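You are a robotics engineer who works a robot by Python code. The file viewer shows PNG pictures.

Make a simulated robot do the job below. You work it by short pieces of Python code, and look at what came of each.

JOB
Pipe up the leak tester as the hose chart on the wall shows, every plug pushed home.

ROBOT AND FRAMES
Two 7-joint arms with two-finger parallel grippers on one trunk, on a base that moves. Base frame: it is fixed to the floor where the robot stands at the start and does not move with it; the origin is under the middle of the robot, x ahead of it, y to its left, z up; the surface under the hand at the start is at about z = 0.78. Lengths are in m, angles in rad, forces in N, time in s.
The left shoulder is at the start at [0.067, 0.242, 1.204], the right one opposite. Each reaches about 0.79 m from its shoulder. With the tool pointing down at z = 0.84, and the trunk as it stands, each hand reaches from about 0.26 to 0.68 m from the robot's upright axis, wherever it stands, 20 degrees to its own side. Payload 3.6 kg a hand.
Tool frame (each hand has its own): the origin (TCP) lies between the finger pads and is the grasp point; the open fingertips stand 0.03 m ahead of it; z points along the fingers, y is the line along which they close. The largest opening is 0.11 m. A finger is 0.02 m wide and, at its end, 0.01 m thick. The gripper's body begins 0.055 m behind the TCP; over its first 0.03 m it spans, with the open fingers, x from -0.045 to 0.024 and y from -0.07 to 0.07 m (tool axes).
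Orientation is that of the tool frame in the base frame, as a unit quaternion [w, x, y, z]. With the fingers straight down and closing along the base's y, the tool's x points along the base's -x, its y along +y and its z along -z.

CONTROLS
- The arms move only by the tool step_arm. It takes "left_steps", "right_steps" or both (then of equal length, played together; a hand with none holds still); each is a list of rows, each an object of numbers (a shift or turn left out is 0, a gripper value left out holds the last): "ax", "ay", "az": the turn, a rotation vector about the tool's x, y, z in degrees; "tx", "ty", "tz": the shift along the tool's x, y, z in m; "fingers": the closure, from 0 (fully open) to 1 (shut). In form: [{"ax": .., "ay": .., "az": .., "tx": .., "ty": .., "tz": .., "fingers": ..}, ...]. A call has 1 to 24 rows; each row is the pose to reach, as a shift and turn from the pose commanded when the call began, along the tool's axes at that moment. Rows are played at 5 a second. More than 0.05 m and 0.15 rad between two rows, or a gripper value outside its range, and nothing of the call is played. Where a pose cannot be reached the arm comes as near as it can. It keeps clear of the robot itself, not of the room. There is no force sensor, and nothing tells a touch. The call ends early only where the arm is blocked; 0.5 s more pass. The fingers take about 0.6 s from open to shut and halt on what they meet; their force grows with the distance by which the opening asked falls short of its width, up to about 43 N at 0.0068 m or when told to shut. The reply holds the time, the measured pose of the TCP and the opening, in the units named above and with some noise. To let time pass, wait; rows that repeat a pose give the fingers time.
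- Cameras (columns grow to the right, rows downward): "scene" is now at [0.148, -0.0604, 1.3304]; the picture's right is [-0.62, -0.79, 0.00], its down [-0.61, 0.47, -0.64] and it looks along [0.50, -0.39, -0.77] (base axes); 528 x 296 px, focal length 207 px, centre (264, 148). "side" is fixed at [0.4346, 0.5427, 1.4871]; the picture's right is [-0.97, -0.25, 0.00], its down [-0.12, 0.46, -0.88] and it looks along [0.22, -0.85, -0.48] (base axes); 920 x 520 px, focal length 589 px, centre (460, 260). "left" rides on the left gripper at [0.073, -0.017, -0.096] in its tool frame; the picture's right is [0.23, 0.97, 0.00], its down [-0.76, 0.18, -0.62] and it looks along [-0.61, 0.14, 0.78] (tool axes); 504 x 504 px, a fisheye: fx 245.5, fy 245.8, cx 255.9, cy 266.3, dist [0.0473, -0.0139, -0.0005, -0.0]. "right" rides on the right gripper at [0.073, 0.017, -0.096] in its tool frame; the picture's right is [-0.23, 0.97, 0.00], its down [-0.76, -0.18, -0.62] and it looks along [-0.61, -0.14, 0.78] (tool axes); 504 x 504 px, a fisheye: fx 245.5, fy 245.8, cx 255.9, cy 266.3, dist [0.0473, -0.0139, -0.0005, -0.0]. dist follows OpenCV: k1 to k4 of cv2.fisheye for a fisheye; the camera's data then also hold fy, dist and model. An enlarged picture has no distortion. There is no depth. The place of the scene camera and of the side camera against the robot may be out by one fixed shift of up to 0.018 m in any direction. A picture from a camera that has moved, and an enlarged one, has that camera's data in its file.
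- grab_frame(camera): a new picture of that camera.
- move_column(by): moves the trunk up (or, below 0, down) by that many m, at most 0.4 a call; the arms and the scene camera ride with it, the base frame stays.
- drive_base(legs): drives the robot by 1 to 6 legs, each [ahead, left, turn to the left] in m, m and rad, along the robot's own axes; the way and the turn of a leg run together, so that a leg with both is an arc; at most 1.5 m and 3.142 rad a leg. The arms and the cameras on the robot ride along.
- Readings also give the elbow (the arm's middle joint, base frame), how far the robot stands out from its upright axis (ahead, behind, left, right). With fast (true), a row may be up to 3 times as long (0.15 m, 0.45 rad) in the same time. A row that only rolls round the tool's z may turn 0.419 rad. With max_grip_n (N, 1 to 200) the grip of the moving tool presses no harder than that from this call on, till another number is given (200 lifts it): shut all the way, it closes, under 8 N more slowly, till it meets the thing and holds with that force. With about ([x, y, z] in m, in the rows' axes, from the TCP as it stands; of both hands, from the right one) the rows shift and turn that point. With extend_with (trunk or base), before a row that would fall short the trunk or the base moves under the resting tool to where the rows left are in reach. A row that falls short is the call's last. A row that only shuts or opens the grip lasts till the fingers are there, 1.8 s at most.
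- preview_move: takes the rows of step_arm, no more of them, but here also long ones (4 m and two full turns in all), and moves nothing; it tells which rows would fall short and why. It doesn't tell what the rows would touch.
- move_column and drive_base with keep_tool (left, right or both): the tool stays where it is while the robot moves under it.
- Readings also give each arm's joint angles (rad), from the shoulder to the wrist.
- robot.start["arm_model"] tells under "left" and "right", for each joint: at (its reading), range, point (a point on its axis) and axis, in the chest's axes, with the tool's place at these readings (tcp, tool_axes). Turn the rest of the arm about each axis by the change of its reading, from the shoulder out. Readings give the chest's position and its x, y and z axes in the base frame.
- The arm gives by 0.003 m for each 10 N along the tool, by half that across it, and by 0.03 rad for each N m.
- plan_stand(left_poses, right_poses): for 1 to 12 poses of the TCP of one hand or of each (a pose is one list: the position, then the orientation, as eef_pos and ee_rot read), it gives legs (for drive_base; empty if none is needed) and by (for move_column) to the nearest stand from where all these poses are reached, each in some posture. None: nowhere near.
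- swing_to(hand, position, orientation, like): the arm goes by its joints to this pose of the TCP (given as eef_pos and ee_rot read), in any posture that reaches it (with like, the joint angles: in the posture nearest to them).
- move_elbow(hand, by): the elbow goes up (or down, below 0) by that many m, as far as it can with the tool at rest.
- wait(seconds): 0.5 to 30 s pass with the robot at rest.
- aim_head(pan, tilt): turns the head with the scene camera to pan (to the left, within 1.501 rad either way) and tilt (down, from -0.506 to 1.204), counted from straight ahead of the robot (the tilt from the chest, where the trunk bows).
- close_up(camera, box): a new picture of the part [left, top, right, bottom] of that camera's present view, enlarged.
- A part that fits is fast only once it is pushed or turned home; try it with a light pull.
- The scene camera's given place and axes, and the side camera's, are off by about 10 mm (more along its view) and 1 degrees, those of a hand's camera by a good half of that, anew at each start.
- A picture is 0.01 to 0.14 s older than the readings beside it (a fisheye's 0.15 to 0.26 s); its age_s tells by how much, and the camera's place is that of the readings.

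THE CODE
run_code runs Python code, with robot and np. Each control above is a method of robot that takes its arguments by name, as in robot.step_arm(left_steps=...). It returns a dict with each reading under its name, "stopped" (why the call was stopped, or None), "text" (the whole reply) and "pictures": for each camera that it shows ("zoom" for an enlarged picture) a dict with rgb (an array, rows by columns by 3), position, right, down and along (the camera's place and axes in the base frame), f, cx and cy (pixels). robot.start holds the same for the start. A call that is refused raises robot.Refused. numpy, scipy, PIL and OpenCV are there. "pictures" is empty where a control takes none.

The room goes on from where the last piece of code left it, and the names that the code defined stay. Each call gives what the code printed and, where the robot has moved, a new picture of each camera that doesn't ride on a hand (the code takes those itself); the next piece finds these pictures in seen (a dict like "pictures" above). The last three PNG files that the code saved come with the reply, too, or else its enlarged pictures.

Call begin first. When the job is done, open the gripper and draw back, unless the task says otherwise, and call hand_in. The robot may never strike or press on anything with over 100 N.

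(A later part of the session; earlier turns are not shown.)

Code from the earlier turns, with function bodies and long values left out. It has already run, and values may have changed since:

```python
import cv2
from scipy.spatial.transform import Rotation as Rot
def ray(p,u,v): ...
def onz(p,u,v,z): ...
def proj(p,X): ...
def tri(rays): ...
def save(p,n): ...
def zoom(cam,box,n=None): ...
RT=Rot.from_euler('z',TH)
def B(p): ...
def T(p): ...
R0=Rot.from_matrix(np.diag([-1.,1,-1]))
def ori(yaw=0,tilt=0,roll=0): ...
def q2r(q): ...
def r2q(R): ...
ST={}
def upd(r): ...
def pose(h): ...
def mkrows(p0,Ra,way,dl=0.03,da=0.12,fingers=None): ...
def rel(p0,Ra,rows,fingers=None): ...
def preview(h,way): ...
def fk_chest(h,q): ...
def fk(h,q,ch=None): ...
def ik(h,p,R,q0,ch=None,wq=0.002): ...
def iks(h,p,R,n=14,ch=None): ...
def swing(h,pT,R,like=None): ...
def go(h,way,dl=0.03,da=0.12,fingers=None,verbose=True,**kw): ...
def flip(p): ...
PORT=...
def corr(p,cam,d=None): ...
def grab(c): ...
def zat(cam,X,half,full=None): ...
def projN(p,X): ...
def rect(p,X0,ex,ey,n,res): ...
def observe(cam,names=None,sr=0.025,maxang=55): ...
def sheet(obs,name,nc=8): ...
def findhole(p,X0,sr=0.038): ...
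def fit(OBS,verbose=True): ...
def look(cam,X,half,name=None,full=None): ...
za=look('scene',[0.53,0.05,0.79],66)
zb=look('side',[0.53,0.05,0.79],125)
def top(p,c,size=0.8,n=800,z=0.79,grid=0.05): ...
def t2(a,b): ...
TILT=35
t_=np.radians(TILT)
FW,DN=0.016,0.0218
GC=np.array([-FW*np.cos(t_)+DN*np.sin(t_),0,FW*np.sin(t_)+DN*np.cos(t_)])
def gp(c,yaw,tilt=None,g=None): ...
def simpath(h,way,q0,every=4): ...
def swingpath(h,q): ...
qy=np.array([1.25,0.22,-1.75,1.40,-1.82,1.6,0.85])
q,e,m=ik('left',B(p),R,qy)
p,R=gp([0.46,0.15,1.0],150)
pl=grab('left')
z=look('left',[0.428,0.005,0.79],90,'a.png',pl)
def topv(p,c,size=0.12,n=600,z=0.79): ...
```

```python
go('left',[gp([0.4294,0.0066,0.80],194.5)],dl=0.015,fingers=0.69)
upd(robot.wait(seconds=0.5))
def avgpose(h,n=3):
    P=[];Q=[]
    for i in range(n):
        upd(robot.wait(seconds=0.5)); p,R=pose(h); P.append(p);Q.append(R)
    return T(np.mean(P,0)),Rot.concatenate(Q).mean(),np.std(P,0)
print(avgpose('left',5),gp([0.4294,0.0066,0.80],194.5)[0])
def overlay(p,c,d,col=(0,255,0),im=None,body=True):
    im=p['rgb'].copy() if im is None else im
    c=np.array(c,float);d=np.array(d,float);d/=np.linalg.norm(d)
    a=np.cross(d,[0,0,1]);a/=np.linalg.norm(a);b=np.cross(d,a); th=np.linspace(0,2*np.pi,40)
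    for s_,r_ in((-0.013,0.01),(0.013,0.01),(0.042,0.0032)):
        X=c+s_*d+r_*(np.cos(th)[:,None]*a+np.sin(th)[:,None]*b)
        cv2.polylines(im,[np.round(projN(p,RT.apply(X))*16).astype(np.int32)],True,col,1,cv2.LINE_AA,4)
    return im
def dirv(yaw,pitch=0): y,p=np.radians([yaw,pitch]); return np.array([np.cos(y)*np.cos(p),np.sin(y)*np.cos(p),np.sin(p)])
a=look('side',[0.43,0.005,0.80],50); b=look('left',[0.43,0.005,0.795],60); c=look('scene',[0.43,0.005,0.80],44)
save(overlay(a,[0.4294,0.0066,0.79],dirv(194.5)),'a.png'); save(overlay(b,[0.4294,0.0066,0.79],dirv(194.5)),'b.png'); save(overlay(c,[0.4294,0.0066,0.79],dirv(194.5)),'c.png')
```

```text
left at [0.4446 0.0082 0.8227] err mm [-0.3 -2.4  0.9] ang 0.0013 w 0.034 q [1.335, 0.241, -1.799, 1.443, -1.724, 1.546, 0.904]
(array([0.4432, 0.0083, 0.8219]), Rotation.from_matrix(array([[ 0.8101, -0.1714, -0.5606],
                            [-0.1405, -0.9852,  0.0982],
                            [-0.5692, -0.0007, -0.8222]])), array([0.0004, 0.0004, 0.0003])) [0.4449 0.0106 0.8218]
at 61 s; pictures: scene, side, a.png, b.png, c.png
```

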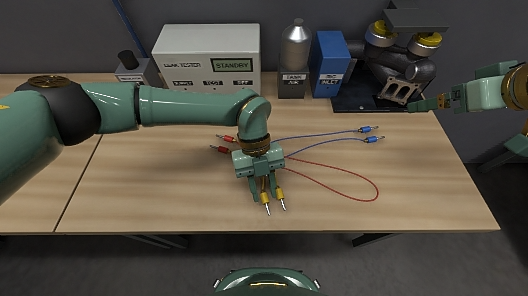

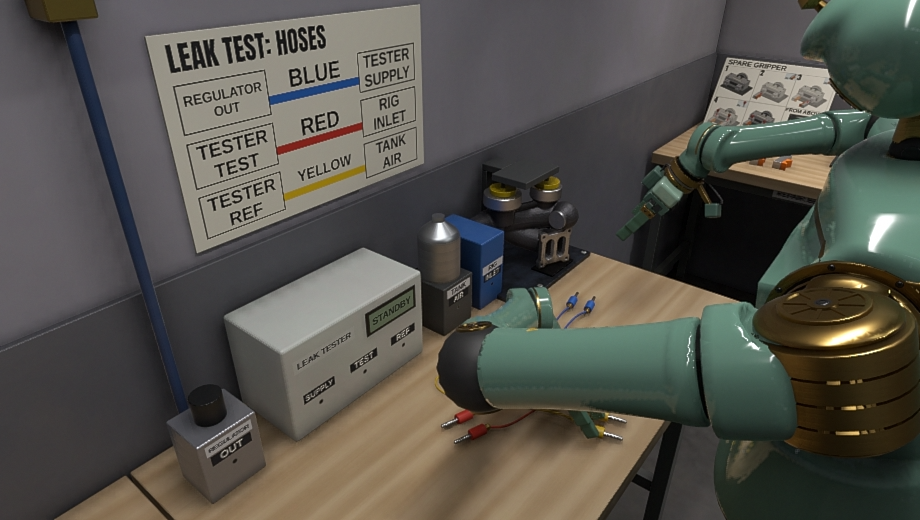

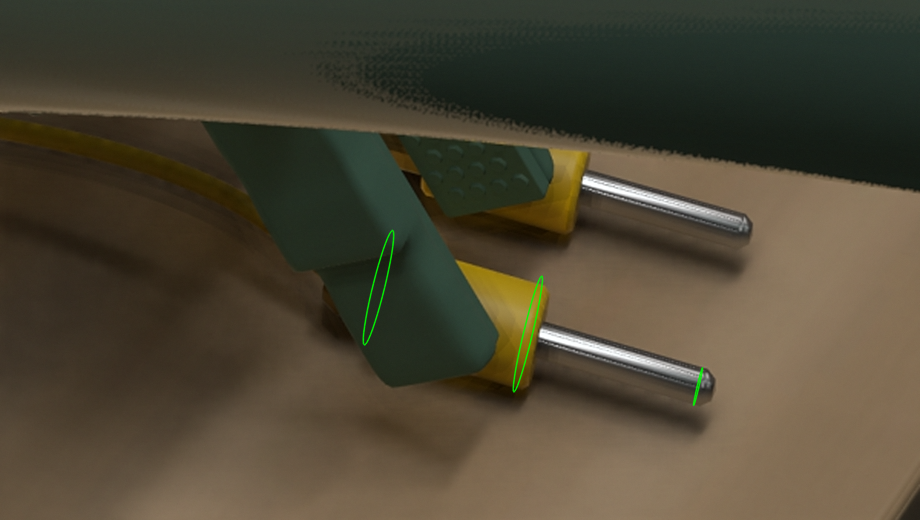

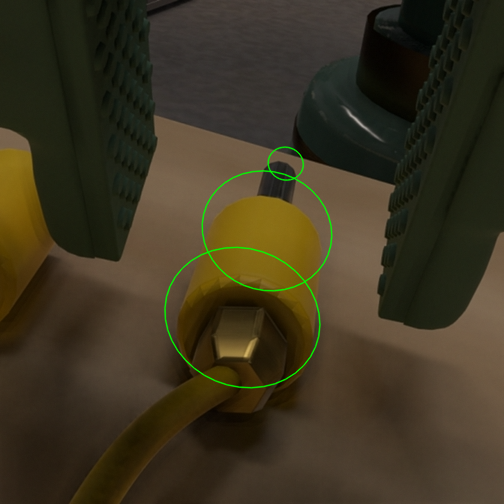

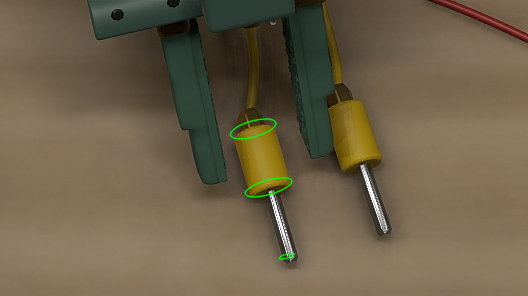

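```python
def ovf(p,h,im=None,P=None,R=None,w=None):
    im=p['rgb'].copy() if im is None else im
    if P is None: P,R=pose(h)
    w=ST[h+'_width'] if w is None else w
    for sg in(-1,1):
        for y in(w/2,w/2+0.01):
            X=P+R.apply([[0.01,sg*y,0.0],[0.01,sg*y,0.03],[-0.01,sg*y,0.03],[-0.01,sg*y,0.0]])
            cv2.polylines(im,[np.round(projN(p,X)*16).astype(np.int32)],False,(255,0,255) if y==w/2 else (0,255,255),1,cv2.LINE_AA,4)
    return im
Pm,Rm,_=avgpose('left',4)
save(ovf(a,'left',P=B(Pm),R=Rm),'a.png')
braw=flip(corr(b['raw']|{'rgb':b['rgb'][::-1,::-1]},'left',np.zeros(6)))
save(np.hstack([ovf(b,'left',P=B(Pm),R=Rm),overlay(braw,[0.4294,0.0066,0.79],dirv(194.5),im=ovf(braw,'left',P=B(Pm),R=Rm))]),'b.png')
save(cv2.resize(ovf(c,'left',P=B(Pm),R=Rm),None,fx=2,fy=2),'c.png')
P_,R_=pose('left'); f=robot.grab_frame(camera='left'); upd(f); P_,R_=pose('left'); pp=f['pictures']['left']
print(R_.inv().apply(pp['position']-P_),R_.inv().apply(pp['along']),R_.inv().apply(pp['right']))
print(b['raw']); print(a['f'],c['f'])
```

```text
[ 0.0738 -0.0172 -0.0961] [-0.6082  0.1405  0.7812] [0.2269 0.974  0.0014]
{'position': array([ 0.5232, -0.1791,  0.8588]), 'right': array([ 0.0161, -0.9913, -0.131 ]), 'down': array([-0.2967, -0.1298,  0.9461]), 'along': array([-0.9548,  0.0237, -0.2963]), 'f': 959.3, 'cx': 291.7, 'cy': 433.8, 'age_s': 0.176}
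5420.8 1241.7
at 64 s; pictures: scene, side, a.png, b.png, c.png
```

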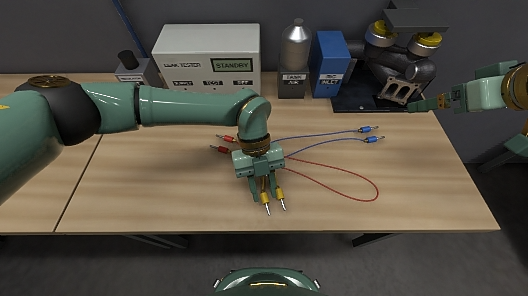

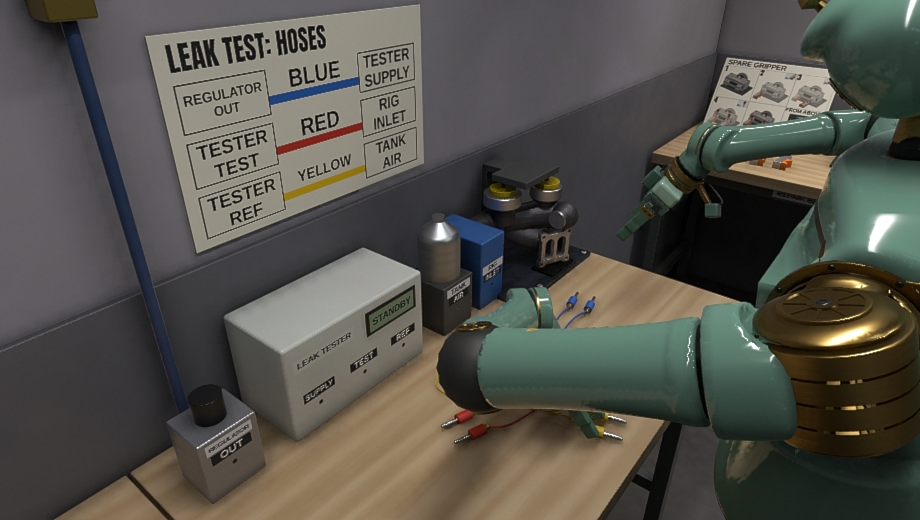

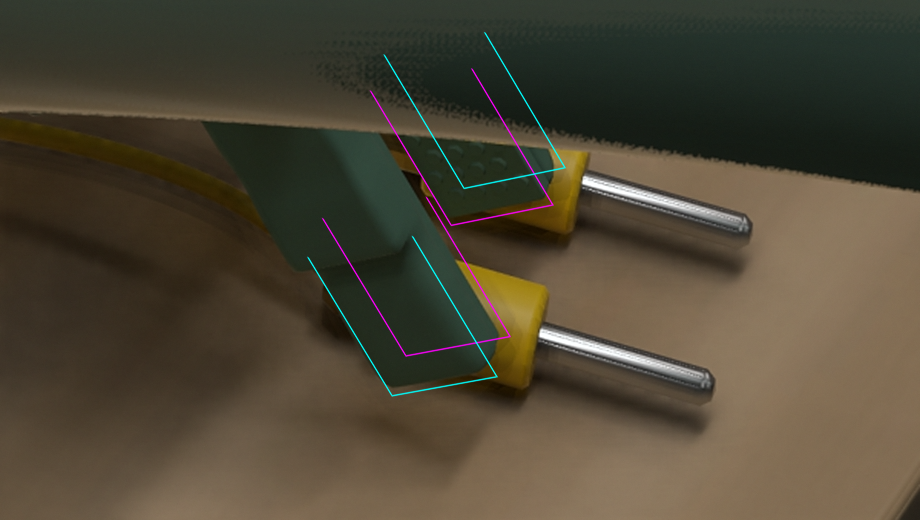

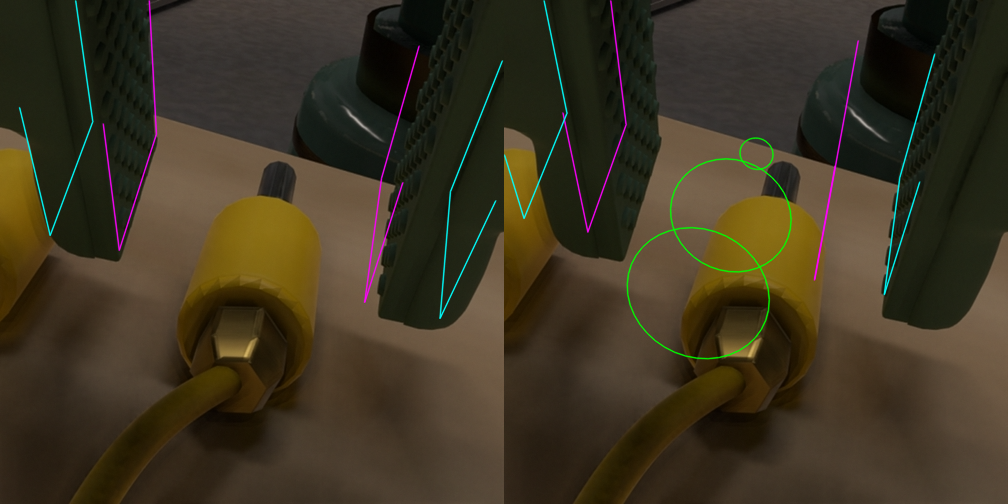

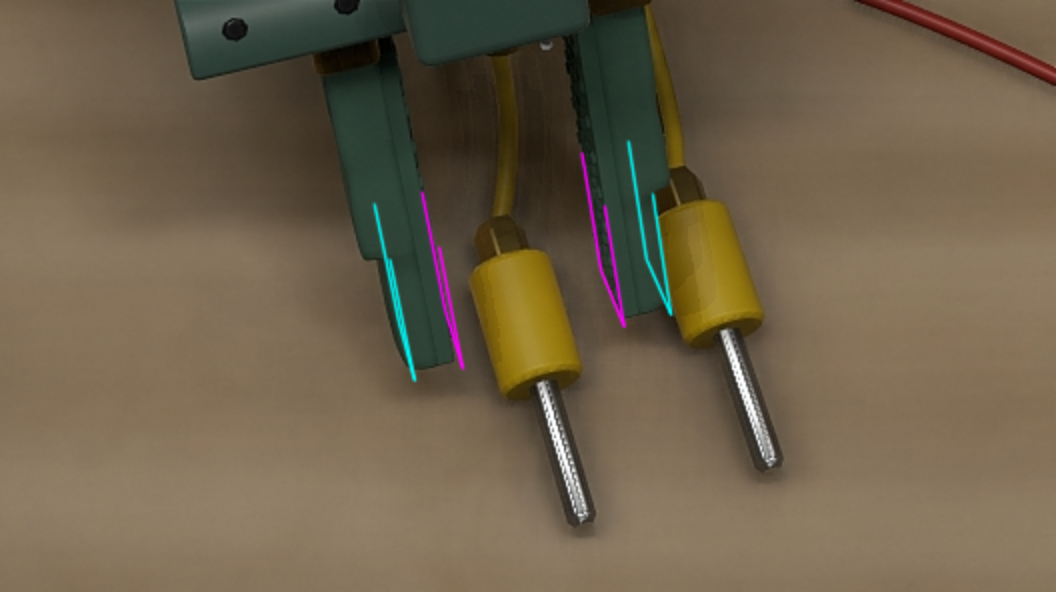

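```python
def nudge(h,dT,dR=None,n=None,about=None,**kw):
    """shift (bench frame) and optional world turn dR (base-frame Rot) from the commanded pose"""
    p0,Ra=pose(h); dT=np.array(dT,float); n=n or max(1,int(np.ceil(np.linalg.norm(dT)/0.01)))
    rv=np.zeros(3) if dR is None else dR.as_rotvec(); rows=[]
    for i in range(1,n+1):
        Ri=Rot.from_rotvec(rv*i/n); p=p0+B(dT)*i/n
        if about is not None: a=B(about); p=a+Ri.apply(p0-a)+B(dT)*i/n
        rows.append((p,Ri*Ra))
    return upd(robot.step_arm(**{h+'_steps':rel(p0,Ra,rows)},**kw))
def settle(h,p,R,it=2,tol=0.0008):
    for i in range(it):
        Pm,Rm,_=avgpose(h,2); e=np.array(p)-Pm; dR=R*Rm.inv()
        if np.linalg.norm(e)<tol and dR.magnitude()<0.006: break
        nudge(h,e,dR)
    Pm,Rm,_=avgpose(h,2); print('settled',h,Pm,'err mm',((Pm-p)*1000).round(1),'ang',round((R*Rm.inv()).magnitude(),4))
def grip(h,f,n=1,**kw):
    r=upd(robot.step_arm(**{h+'_steps':[{'fingers':float(f)}]*n},**kw)); print('width',ST[h+'_width']); return r
p,R=gp([0.4288,0.0066,0.80],194.5); settle('left',p,R,1)
p,R=gp([0.4288,0.0066,0.7895],194.5); settle('left',p,R,2)
a=look('side',[0.43,0.005,0.80],50,'a.png')
grip('left',1.0)
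upd(robot.wait(seconds=0.5)); print(ST['left_width'],avgpose('left',2)[0])
a=look('side',[0.43,0.005,0.80],50,'b.png'); b=look('left',[0.43,0.005,0.795],60,'c.png')
```

```text
settled left [0.4464 0.0107 0.8238] err mm [2.1 0.1 2. ] ang 0.0061
settled left [0.4449 0.0111 0.8103] err mm [ 0.6  0.4 -1. ] ang 0.0033
width 0.0166
0.0166 [0.4447 0.0107 0.8105]
at 72 s; pictures: scene, side, a.png, b.png, c.png
```

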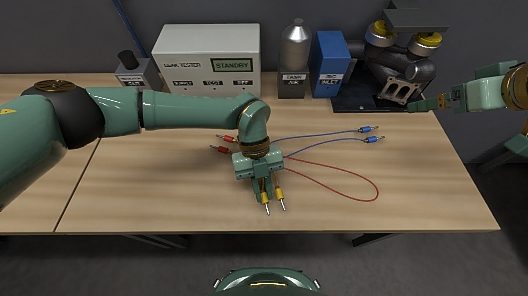

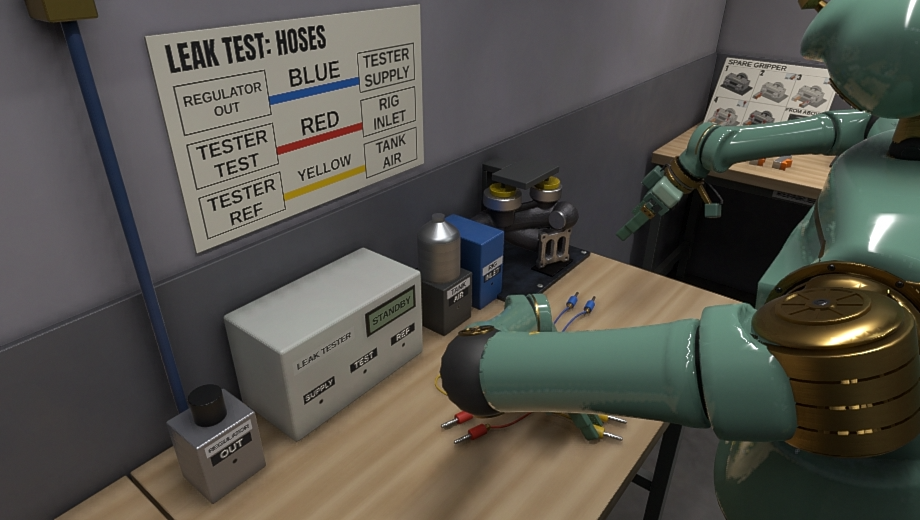

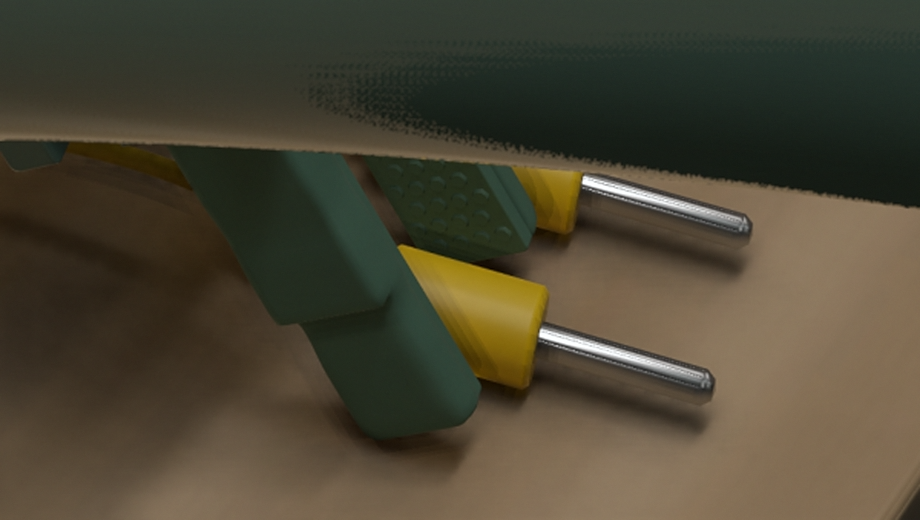

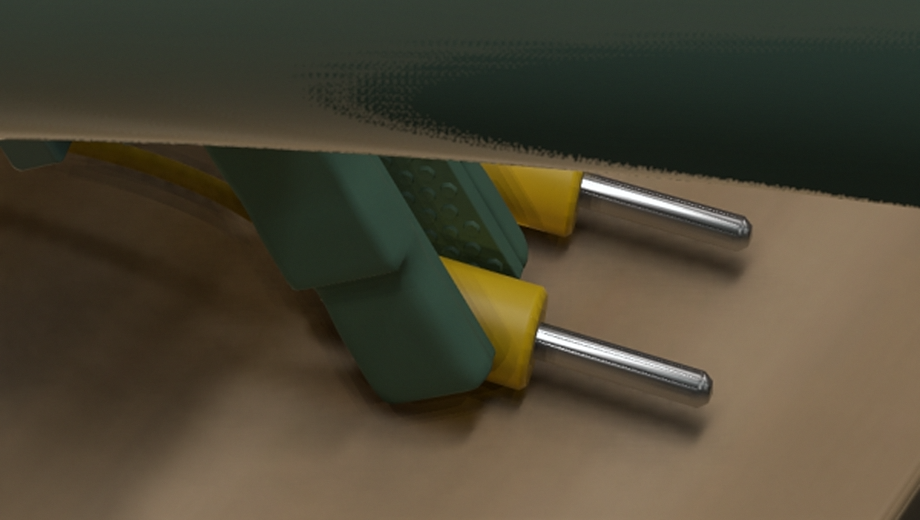

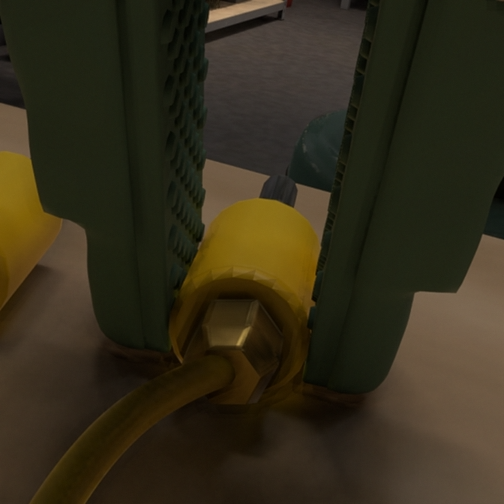

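```python
GC1=GC+R0.inv().apply(Rot.from_euler('y',np.radians(TILT)).apply([0.001,0,0]))
print(preview('left',[(B(p),R) for p,R in [gp([0.44,0.02,0.86],194.5),gp([0.52,0.13,0.87],120),gp([0.61,0.13,0.87],50),gp([0.68,0.074,0.84],0)]]))
go('left',[gp([0.432,0.008,0.84],194.5)],dl=0.015)
go('left',[gp([0.45,0.04,0.87],180),gp([0.52,0.13,0.87],120)],dl=0.02,da=0.1)
save(top(look('scene',[0.58,-0.0,0.79],150),[0.6,0.0],0.8,1000)[200:850],'a.png')
go('left',[gp([0.61,0.13,0.87],50),gp([0.68,0.074,0.84],0)],dl=0.02,da=0.1)
save(top(look('scene',[0.58,-0.0,0.79],150),[0.6,0.0],0.8,1000)[200:850],'b.png')
b=look('left',[0.72,0.074,0.835],70,'c.png')
```

```text
left hand would fall short: row 4 (row 4: the arm is stretched; short by 0.058 m and 3.648 rad; another posture of the arm reaches the last pose; with extend_with the robot looks for a place from which the rows are in reach)
left at [0.4465 0.0121 0.8636] err mm [-1.   0.1  1.8] ang 0.0041 w 0.0166 q [1.405, 0.276, -1.77, 1.527, -1.696, 1.597, 0.937]
left at [0.5271 0.116  0.8915] err mm [-0.9 -0.1 -0.3] ang 0.0043 w 0.0166 q [1.772, 0.073, -2.21, 1.405, -1.864, 1.902, -0.45]
left at [0.6659 0.0739 0.8634] err mm [ 1.9 -0.1  1.6] ang 0.0075 w 0.0166 q [1.826, 0.143, -2.389, 1.587, -2.541, 0.96, -1.442]
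at 82 s; pictures: scene, side, a.png, b.png, c.png
```

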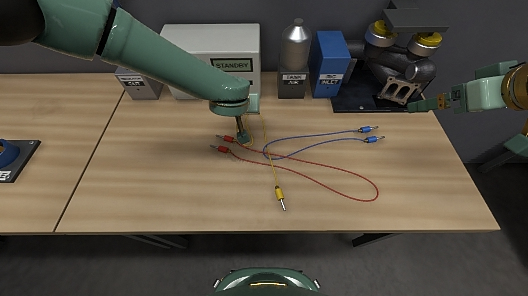

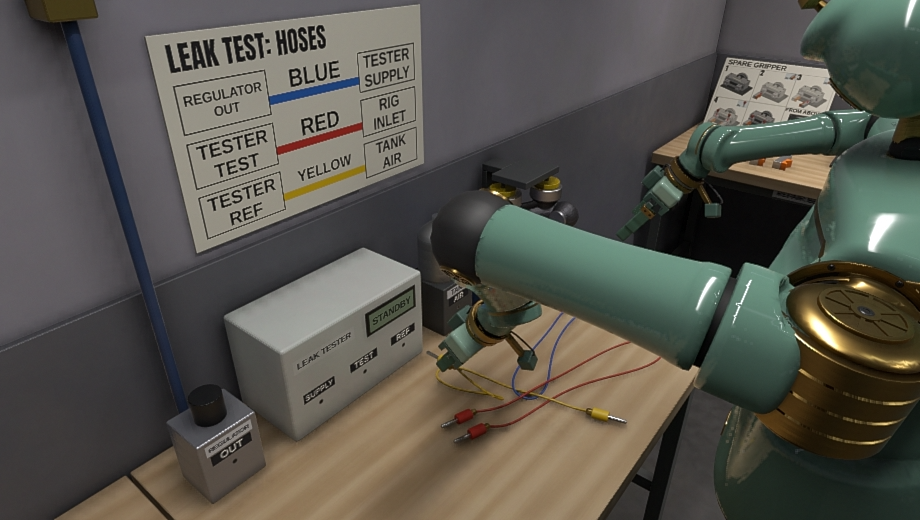

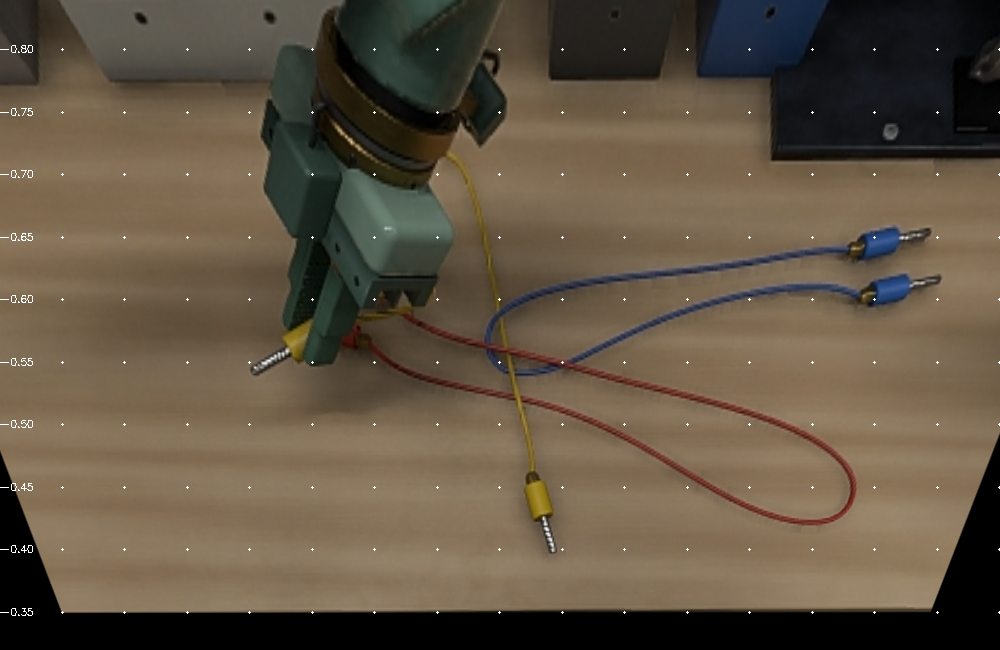

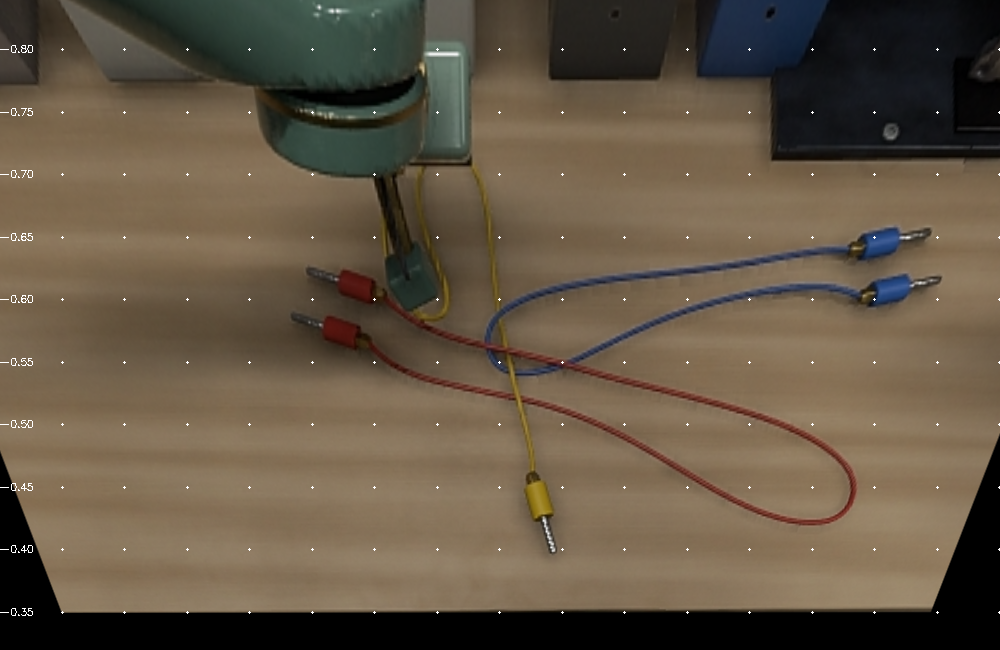

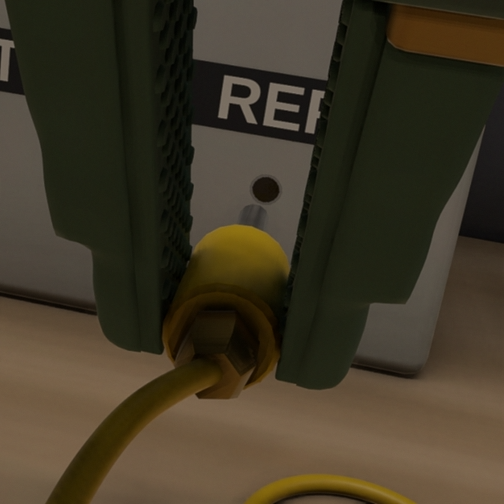

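```python
YP=0.4
p,R=gp([0.724,0.0744,0.8308],YP); go('left',[(p,R)],dl=0.012); settle('left',p,R)
go('right',[([0.62,-0.22,0.93],ori(50,35)),([0.67,-0.10,0.885],ori(65,35))],fingers=0)
upd(robot.wait(seconds=0.5))
X=PORT['ref']+[-0.02,0,0]
va=look('side',X,45,'a.png'); vb=look('left',PORT['ref']+[-0.01,0,0],42); vc=look('right',X,42)
save(cv2.resize(vb['rgb'],None,fx=2,fy=2,interpolation=cv2.INTER_CUBIC),'b.png');save(cv2.resize(vc['rgb'],None,fx=2,fy=2,interpolation=cv2.INTER_CUBIC),'c.png')
```

```text
left at [0.7096 0.0756 0.8513] err mm [ 1.6  1.4 -1.3] ang 0.0034 w 0.0166 q [1.717, 0.133, -2.32, 1.34, -2.423, 0.885, -1.641]
settled left [0.707  0.0748 0.8528] err mm [-1.   0.5  0.2] ang 0.0027
right at [ 0.6694 -0.0993  0.8849] err mm [-0.6  0.7 -0.1] ang 0.0097 w 0.1101 q [1.33, 0.593, -1.527, 1.442, 1.737, -0.925, -0.12]
at 91 s; pictures: scene, side, a.png, b.png, c.png
```

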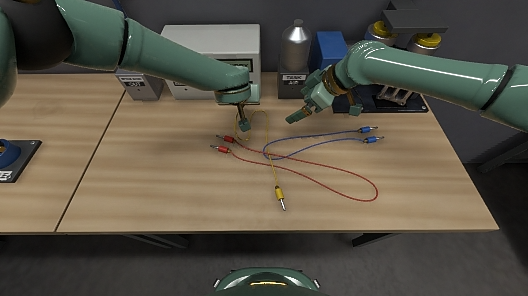

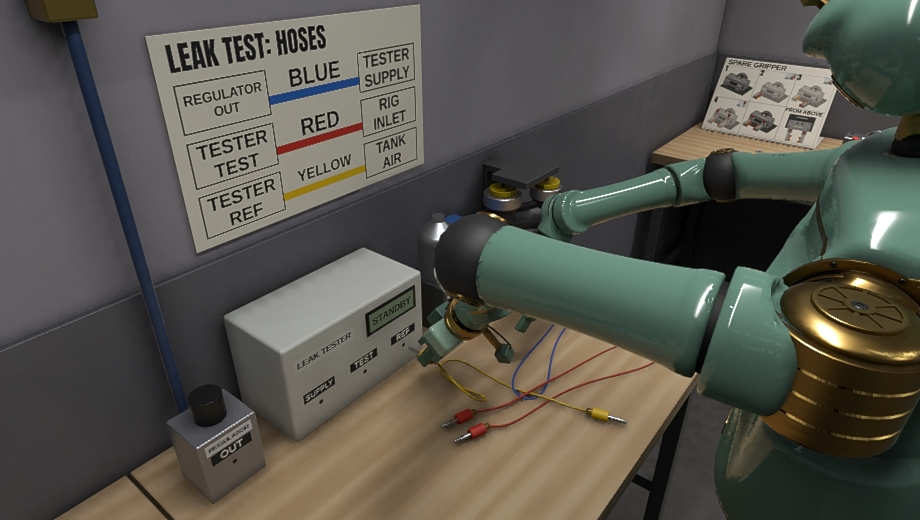

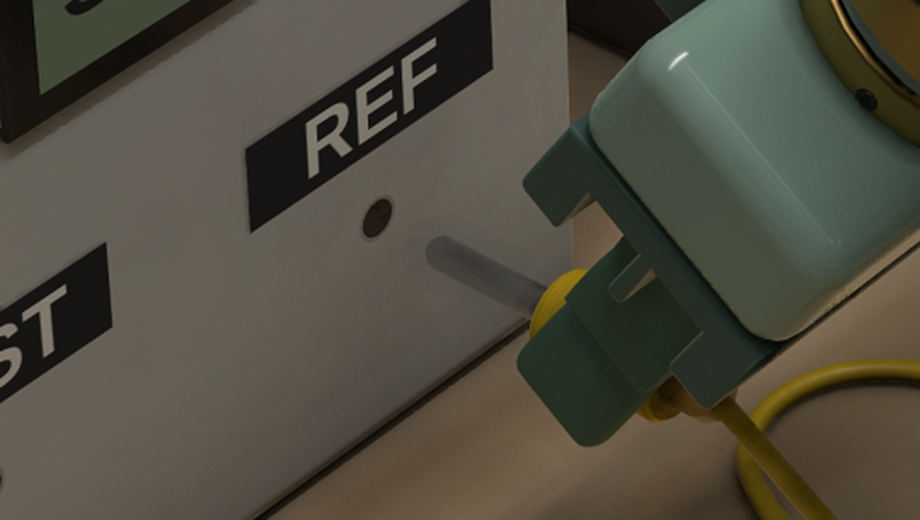

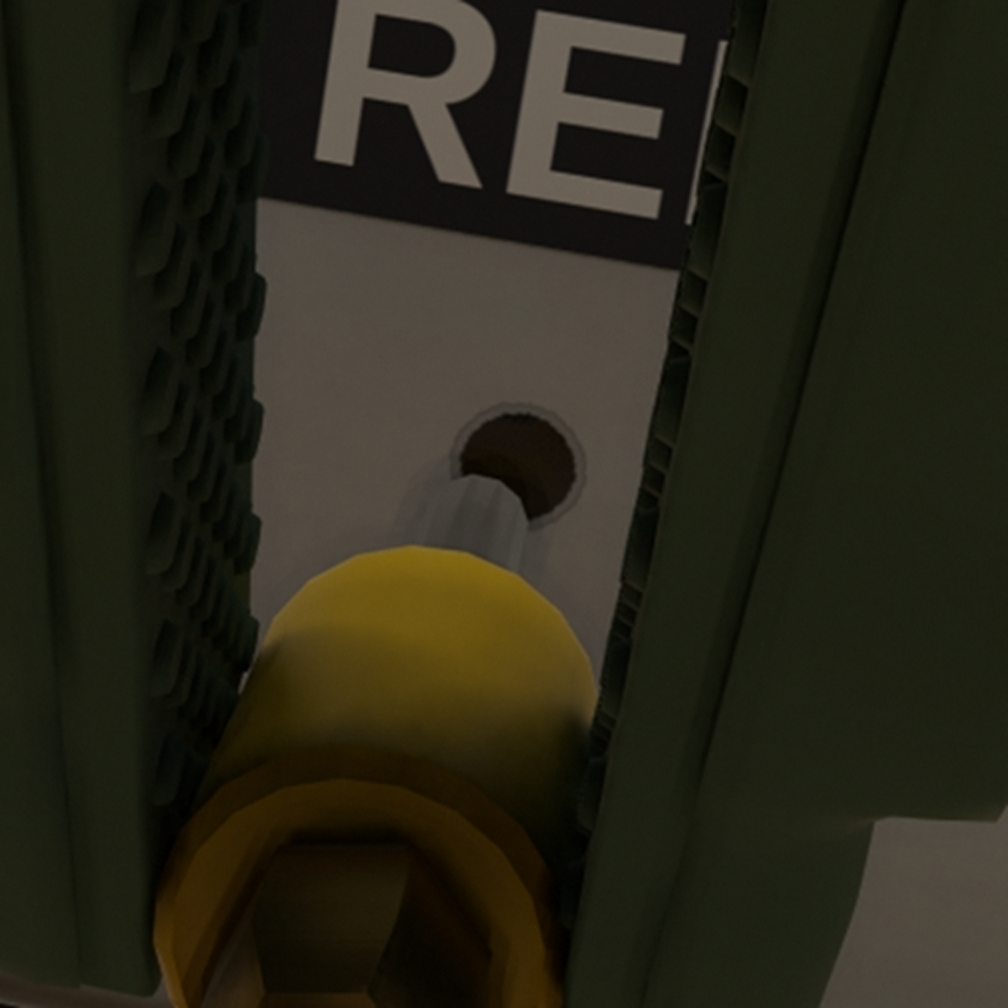

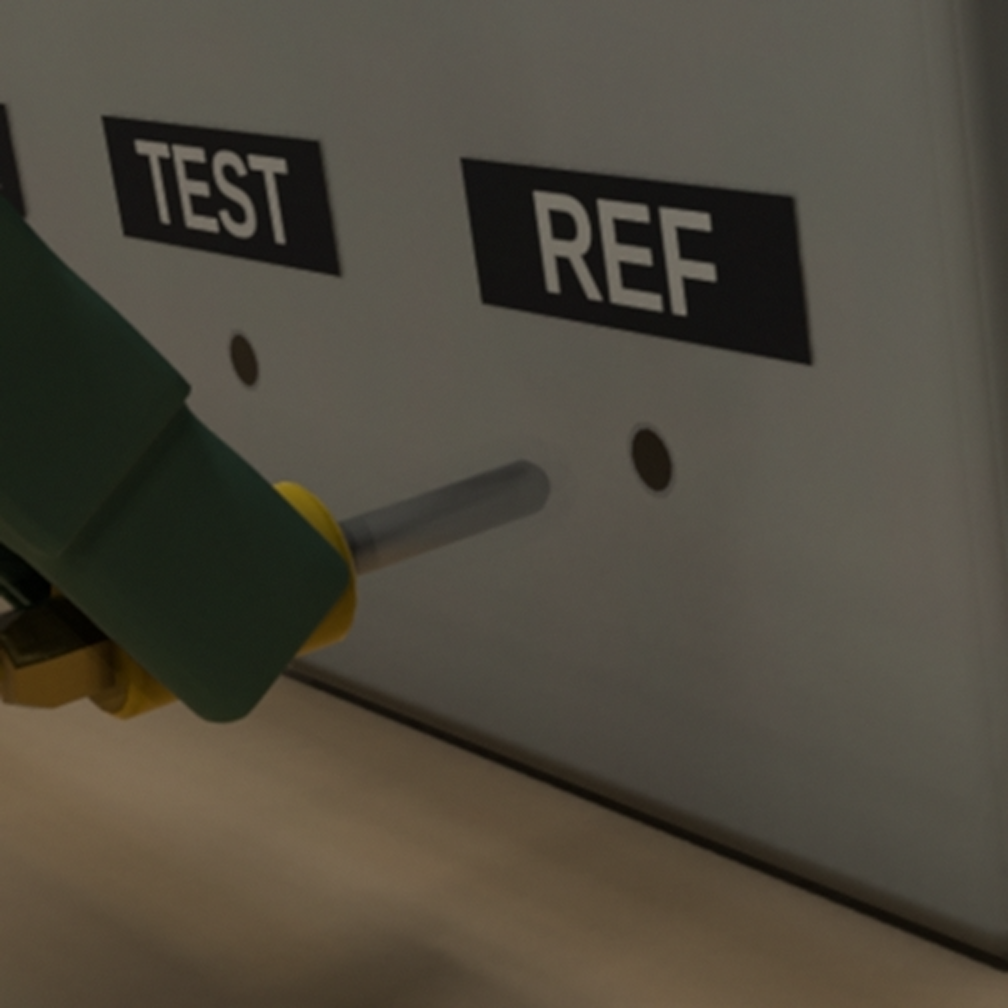

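```python
def anchor(p,n):
    """shift the camera so that the detected hole lands on PORT[n]"""
    uv,sc_,im,X=findhole(p,PORT[n],0.012); return anchor_uv(p,n,uv),sc_,uv
def anchor_uv(p,n,uv):
    o,d=ray(p,*uv); v=B(PORT[n])-o; q=dict(p); q['position']=p['position']+(v-d*(v@d)); return q
def h2(x): return ((x[0]-0.5)/2,(x[1]-0.5)/2)
def relfit(n,views):
    """views: (pic, hole uv, tip uv, other uv on the pin axis or None)"""
    rays=[];N=[]
    for p,hu,tu,au in views:
        q=anchor_uv(p,n,hu); o,d=ray(q,*tu); rays.append((o,d))
        if au is not None: nn=np.cross(d,ray(q,*au)[1]); N.append(T(nn/np.linalg.norm(nn)))
    X,e=tri(rays); off=T(X)-PORT[n]; print('tip - hole mm',(off*1000).round(2),'res',np.round(np.array(e)*1000,2))
    for nn in N:
        y=np.radians(YP); print(' pitch if yaw is nominal',round(np.degrees(np.arctan(-(nn[0]*np.cos(y)+nn[1]*np.sin(y))/nn[2])),2),'n',nn)
    if len(N)>=2:
        d=np.linalg.svd(np.array(N))[2][-1]; d*=np.sign(d[0]); print(' yaw',np.degrees(np.arctan2(d[1],d[0])).round(2),'pitch',np.degrees(np.arcsin(d[2])).round(2))
    return off
off=relfit('ref',[(va,(377,217),(441,251),(535,300)),(vb,h2((519,466)),h2((476,527)),None),(vc,h2((652,460)),h2((529,485)),h2((350,547)))])
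Pm,Rm,_=avgpose('left',2); print((ori(YP,35).inv()*Rm).as_rotvec())
```

```text
tip - hole mm [-16.35   1.11   1.13] res [0.14 0.23 0.29]
 pitch if yaw is nominal -0.08 n [-0.0061  0.7268 -0.6869]
 pitch if yaw is nominal 0.83 n [-0.016   0.3258  0.9453]
 yaw 1.05 pitch 0.61
[-0.0005  0.0001 -0.0026]
at 92 s; pictures: scene, side
```

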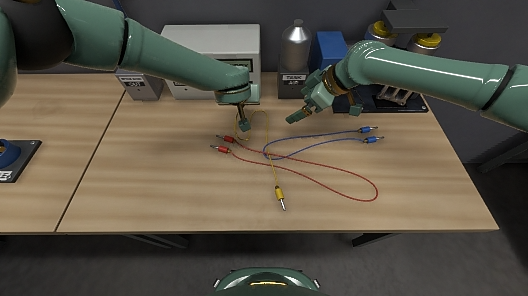

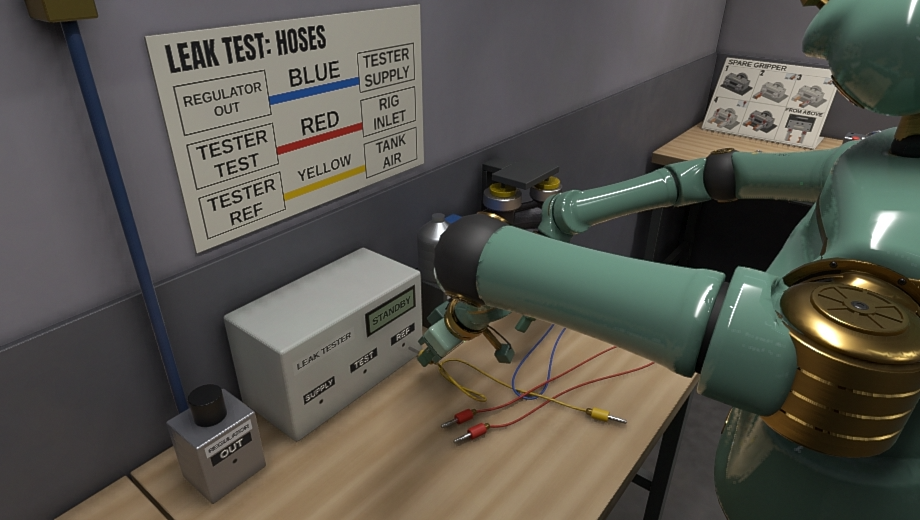

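```python
def axisov(p,n,scale=1,sr=0.012,uv=None):
    if uv is None: q,sc_,uv=anchor(p,n)
    else: q=anchor_uv(p,n,uv); sc_=-1
    im=cv2.resize(p['rgb'],None,fx=scale,fy=scale,interpolation=cv2.INTER_CUBIC)
    im=(255*(im/255.)**0.7).astype(np.uint8)
    d=dirv(YP); v=T(q['position'])-PORT[n]; a=np.cross(d,v); a/=np.linalg.norm(a)
    for sg in(-1,1):
        for s0,s1 in((-0.034,-0.026),(-0.02,-0.014),(-0.008,-0.003)):
            X=np.array([PORT[n]+d*s0+sg*0.0036*a,PORT[n]+d*s1+sg*0.0036*a]); u=(projN(q,RT.apply(X))+0.5)*scale-0.5
            cv2.polylines(im,[np.round(u*16).astype(np.int32)],False,(0,255,0),1,cv2.LINE_AA,4)
    print(p['cam'],'hole',np.round((np.array(uv)+0.5)*scale-0.5,1),round(sc_,2))
    return im,uv
nudge('left',[0.0115,-0.001,-0.0011],n=3); Pm2,_,_=avgpose('left',3); print((Pm2-Pm)*1000)
X=PORT['ref']+[-0.012,0,0]
va=look('side',X,40); vb=look('left',PORT['ref'],42); vc=look('right',X,30)
save(axisov(va,'ref')[0],'a.png'); save(axisov(vc,'ref',2)[0],'b.png'); save(vb,'c.png')
```

```text
[11.9929 -1.6732 -1.3833]
side hole [404.2 232.6] 0.96
right hole [612.6 471.5] 0.96
at 94 s; pictures: scene, side, a.png, b.png, c.png
```

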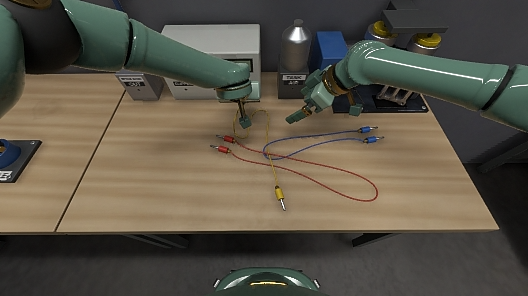

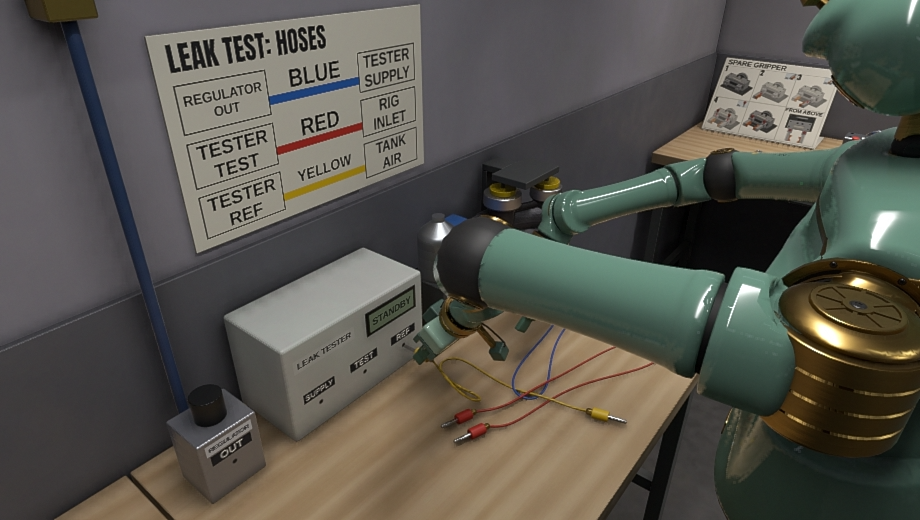

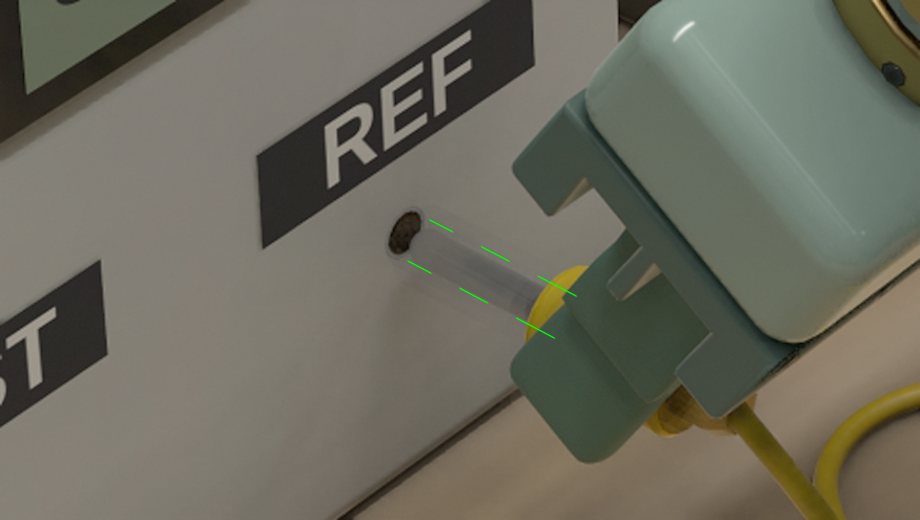

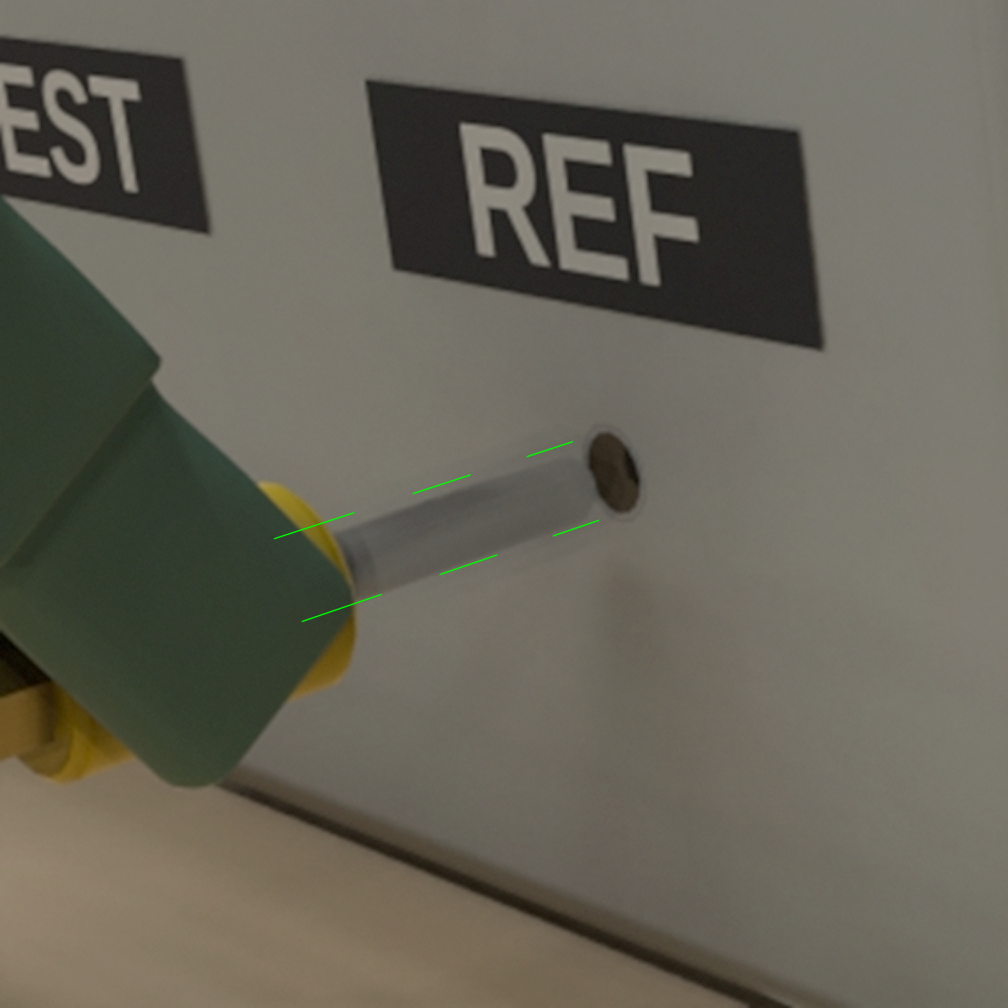

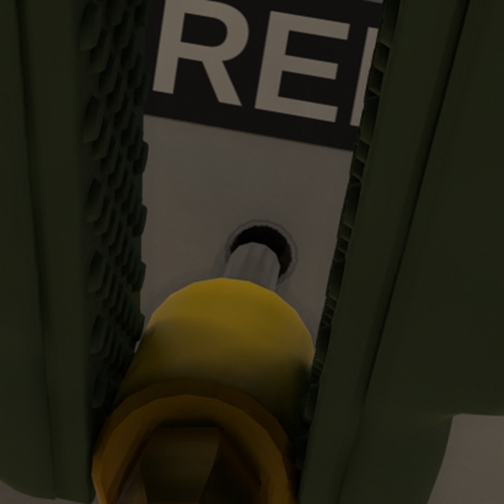

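```python
def feed(h,steps,P0=None):
    P0=avgpose(h,2)[0] if P0 is None else P0; tot=0
    for st in steps:
        r=nudge(h,dirv(YP)*st,n=max(1,int(np.ceil(abs(st)/0.002)))); tot+=st
        Pm,Rm,_=avgpose(h,2); d=(Pm-P0)*1000
        print('cmd %.1f'%(tot*1000),'meas',d.round(1),'rot',np.degrees((ori(YP,35).inv()*Rm).as_rotvec()).round(2),'w',ST[h+'_width'])
        if r.get('stopped') or abs(tot*1000-d[0])>3: print('lagging'); break
    return P0
P0=feed('left',[0.006,0.008,0.008])
va=look('side',X,40,'a.png'); vc=look('right',X,30,'b.png')
```

```text
cmd 6.0 meas [6.2 0.6 0.5] rot [-0.03  0.01 -0.15] w 0.0166
cmd 14.0 meas [13.5  1.5 -0.3] rot [-0.06 -0.   -0.26] w 0.0166
cmd 22.0 meas [19.9  0.7 -0.2] rot [-0.17  0.02 -0.22] w 0.0166
at 101 s; pictures: scene, side, a.png, b.png
```

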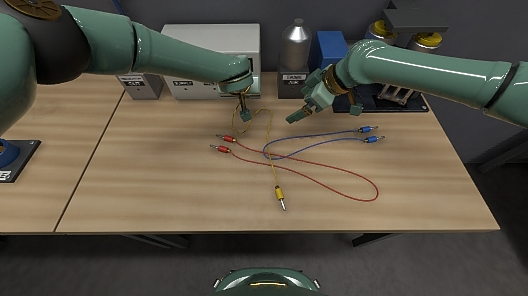

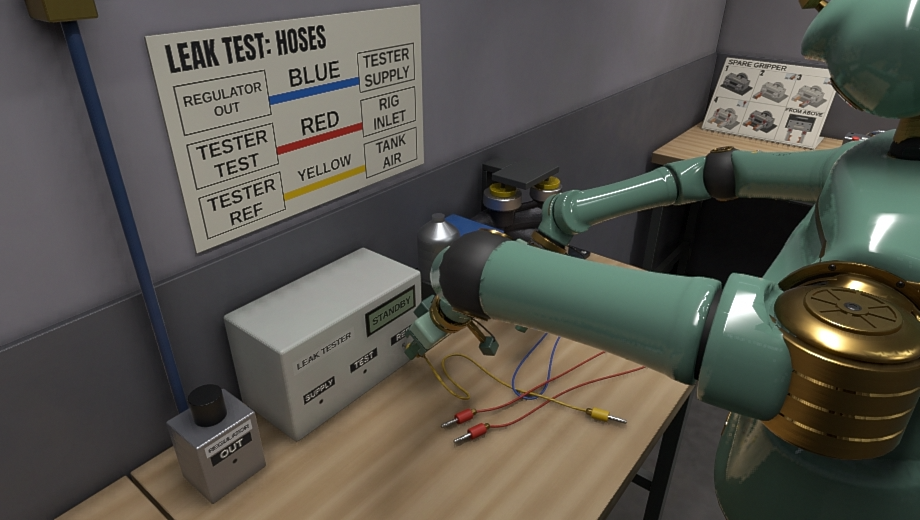

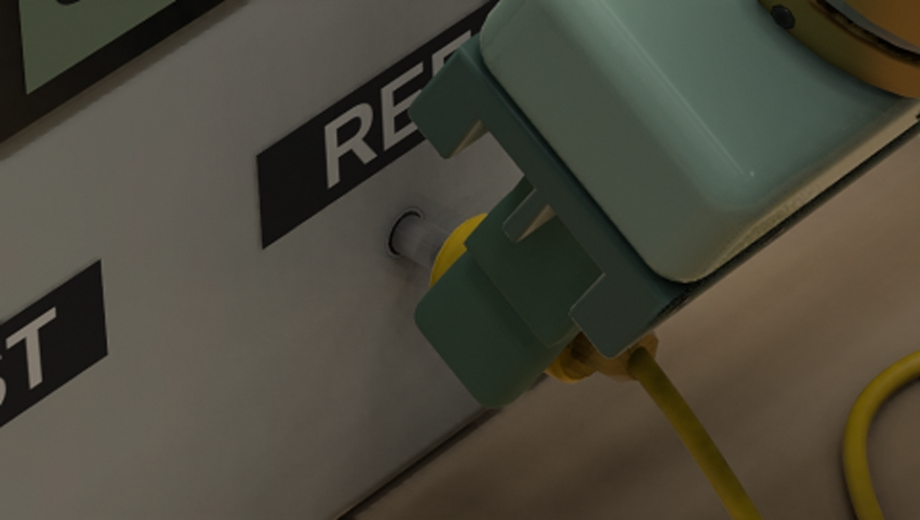

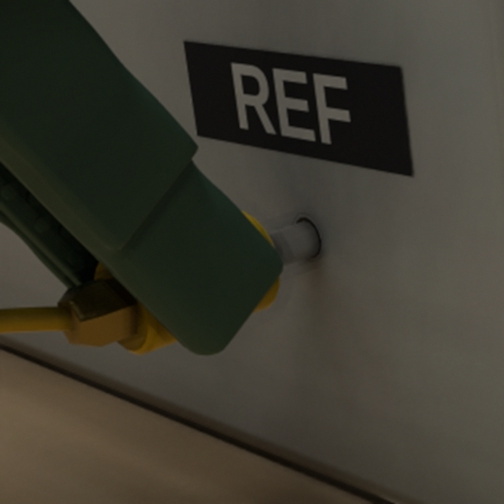

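```python
def feed(h,steps,P0=None,tot=0,lim=3):
    P0=avgpose(h,2)[0] if P0 is None else P0
    for st in steps:
        r=nudge(h,dirv(YP)*st,n=max(1,int(np.ceil(abs(st)/0.002)))); tot+=st
        Pm,Rm,_=avgpose(h,2); d=(Pm-P0)*1000
        print('cmd %.1f'%(tot*1000),'meas',d.round(1),'u %.4f'%Pm[0],'rot',np.degrees((ori(YP,35).inv()*Rm).as_rotvec()).round(2),'w',ST[h+'_width'])
        if r.get('stopped') or abs(tot*1000-d[0])>lim: print('lagging'); break
    return P0,tot
P0,tot=feed('left',[0.004,0.004,0.003,0.002],P0,0.022,4.5)
va=look('side',X,40,'a.png'); vc=look('right',X,30,'b.png')
```

```text
cmd 26.0 meas [21.9  1.9  0.3] u 0.7410 rot [-0.21  0.22 -0.29] w 0.0166
cmd 30.0 meas [26.2  1.3  0.4] u 0.7453 rot [-0.11  0.38 -0.27] w 0.0166
cmd 33.0 meas [29.4  0.   0.1] u 0.7485 rot [-0.21  0.64 -0.38] w 0.0166
cmd 35.0 meas [32.4  1.3  0.7] u 0.7515 rot [-0.21  0.4  -0.24] w 0.0166
at 108 s; pictures: scene, side, a.png, b.png
```

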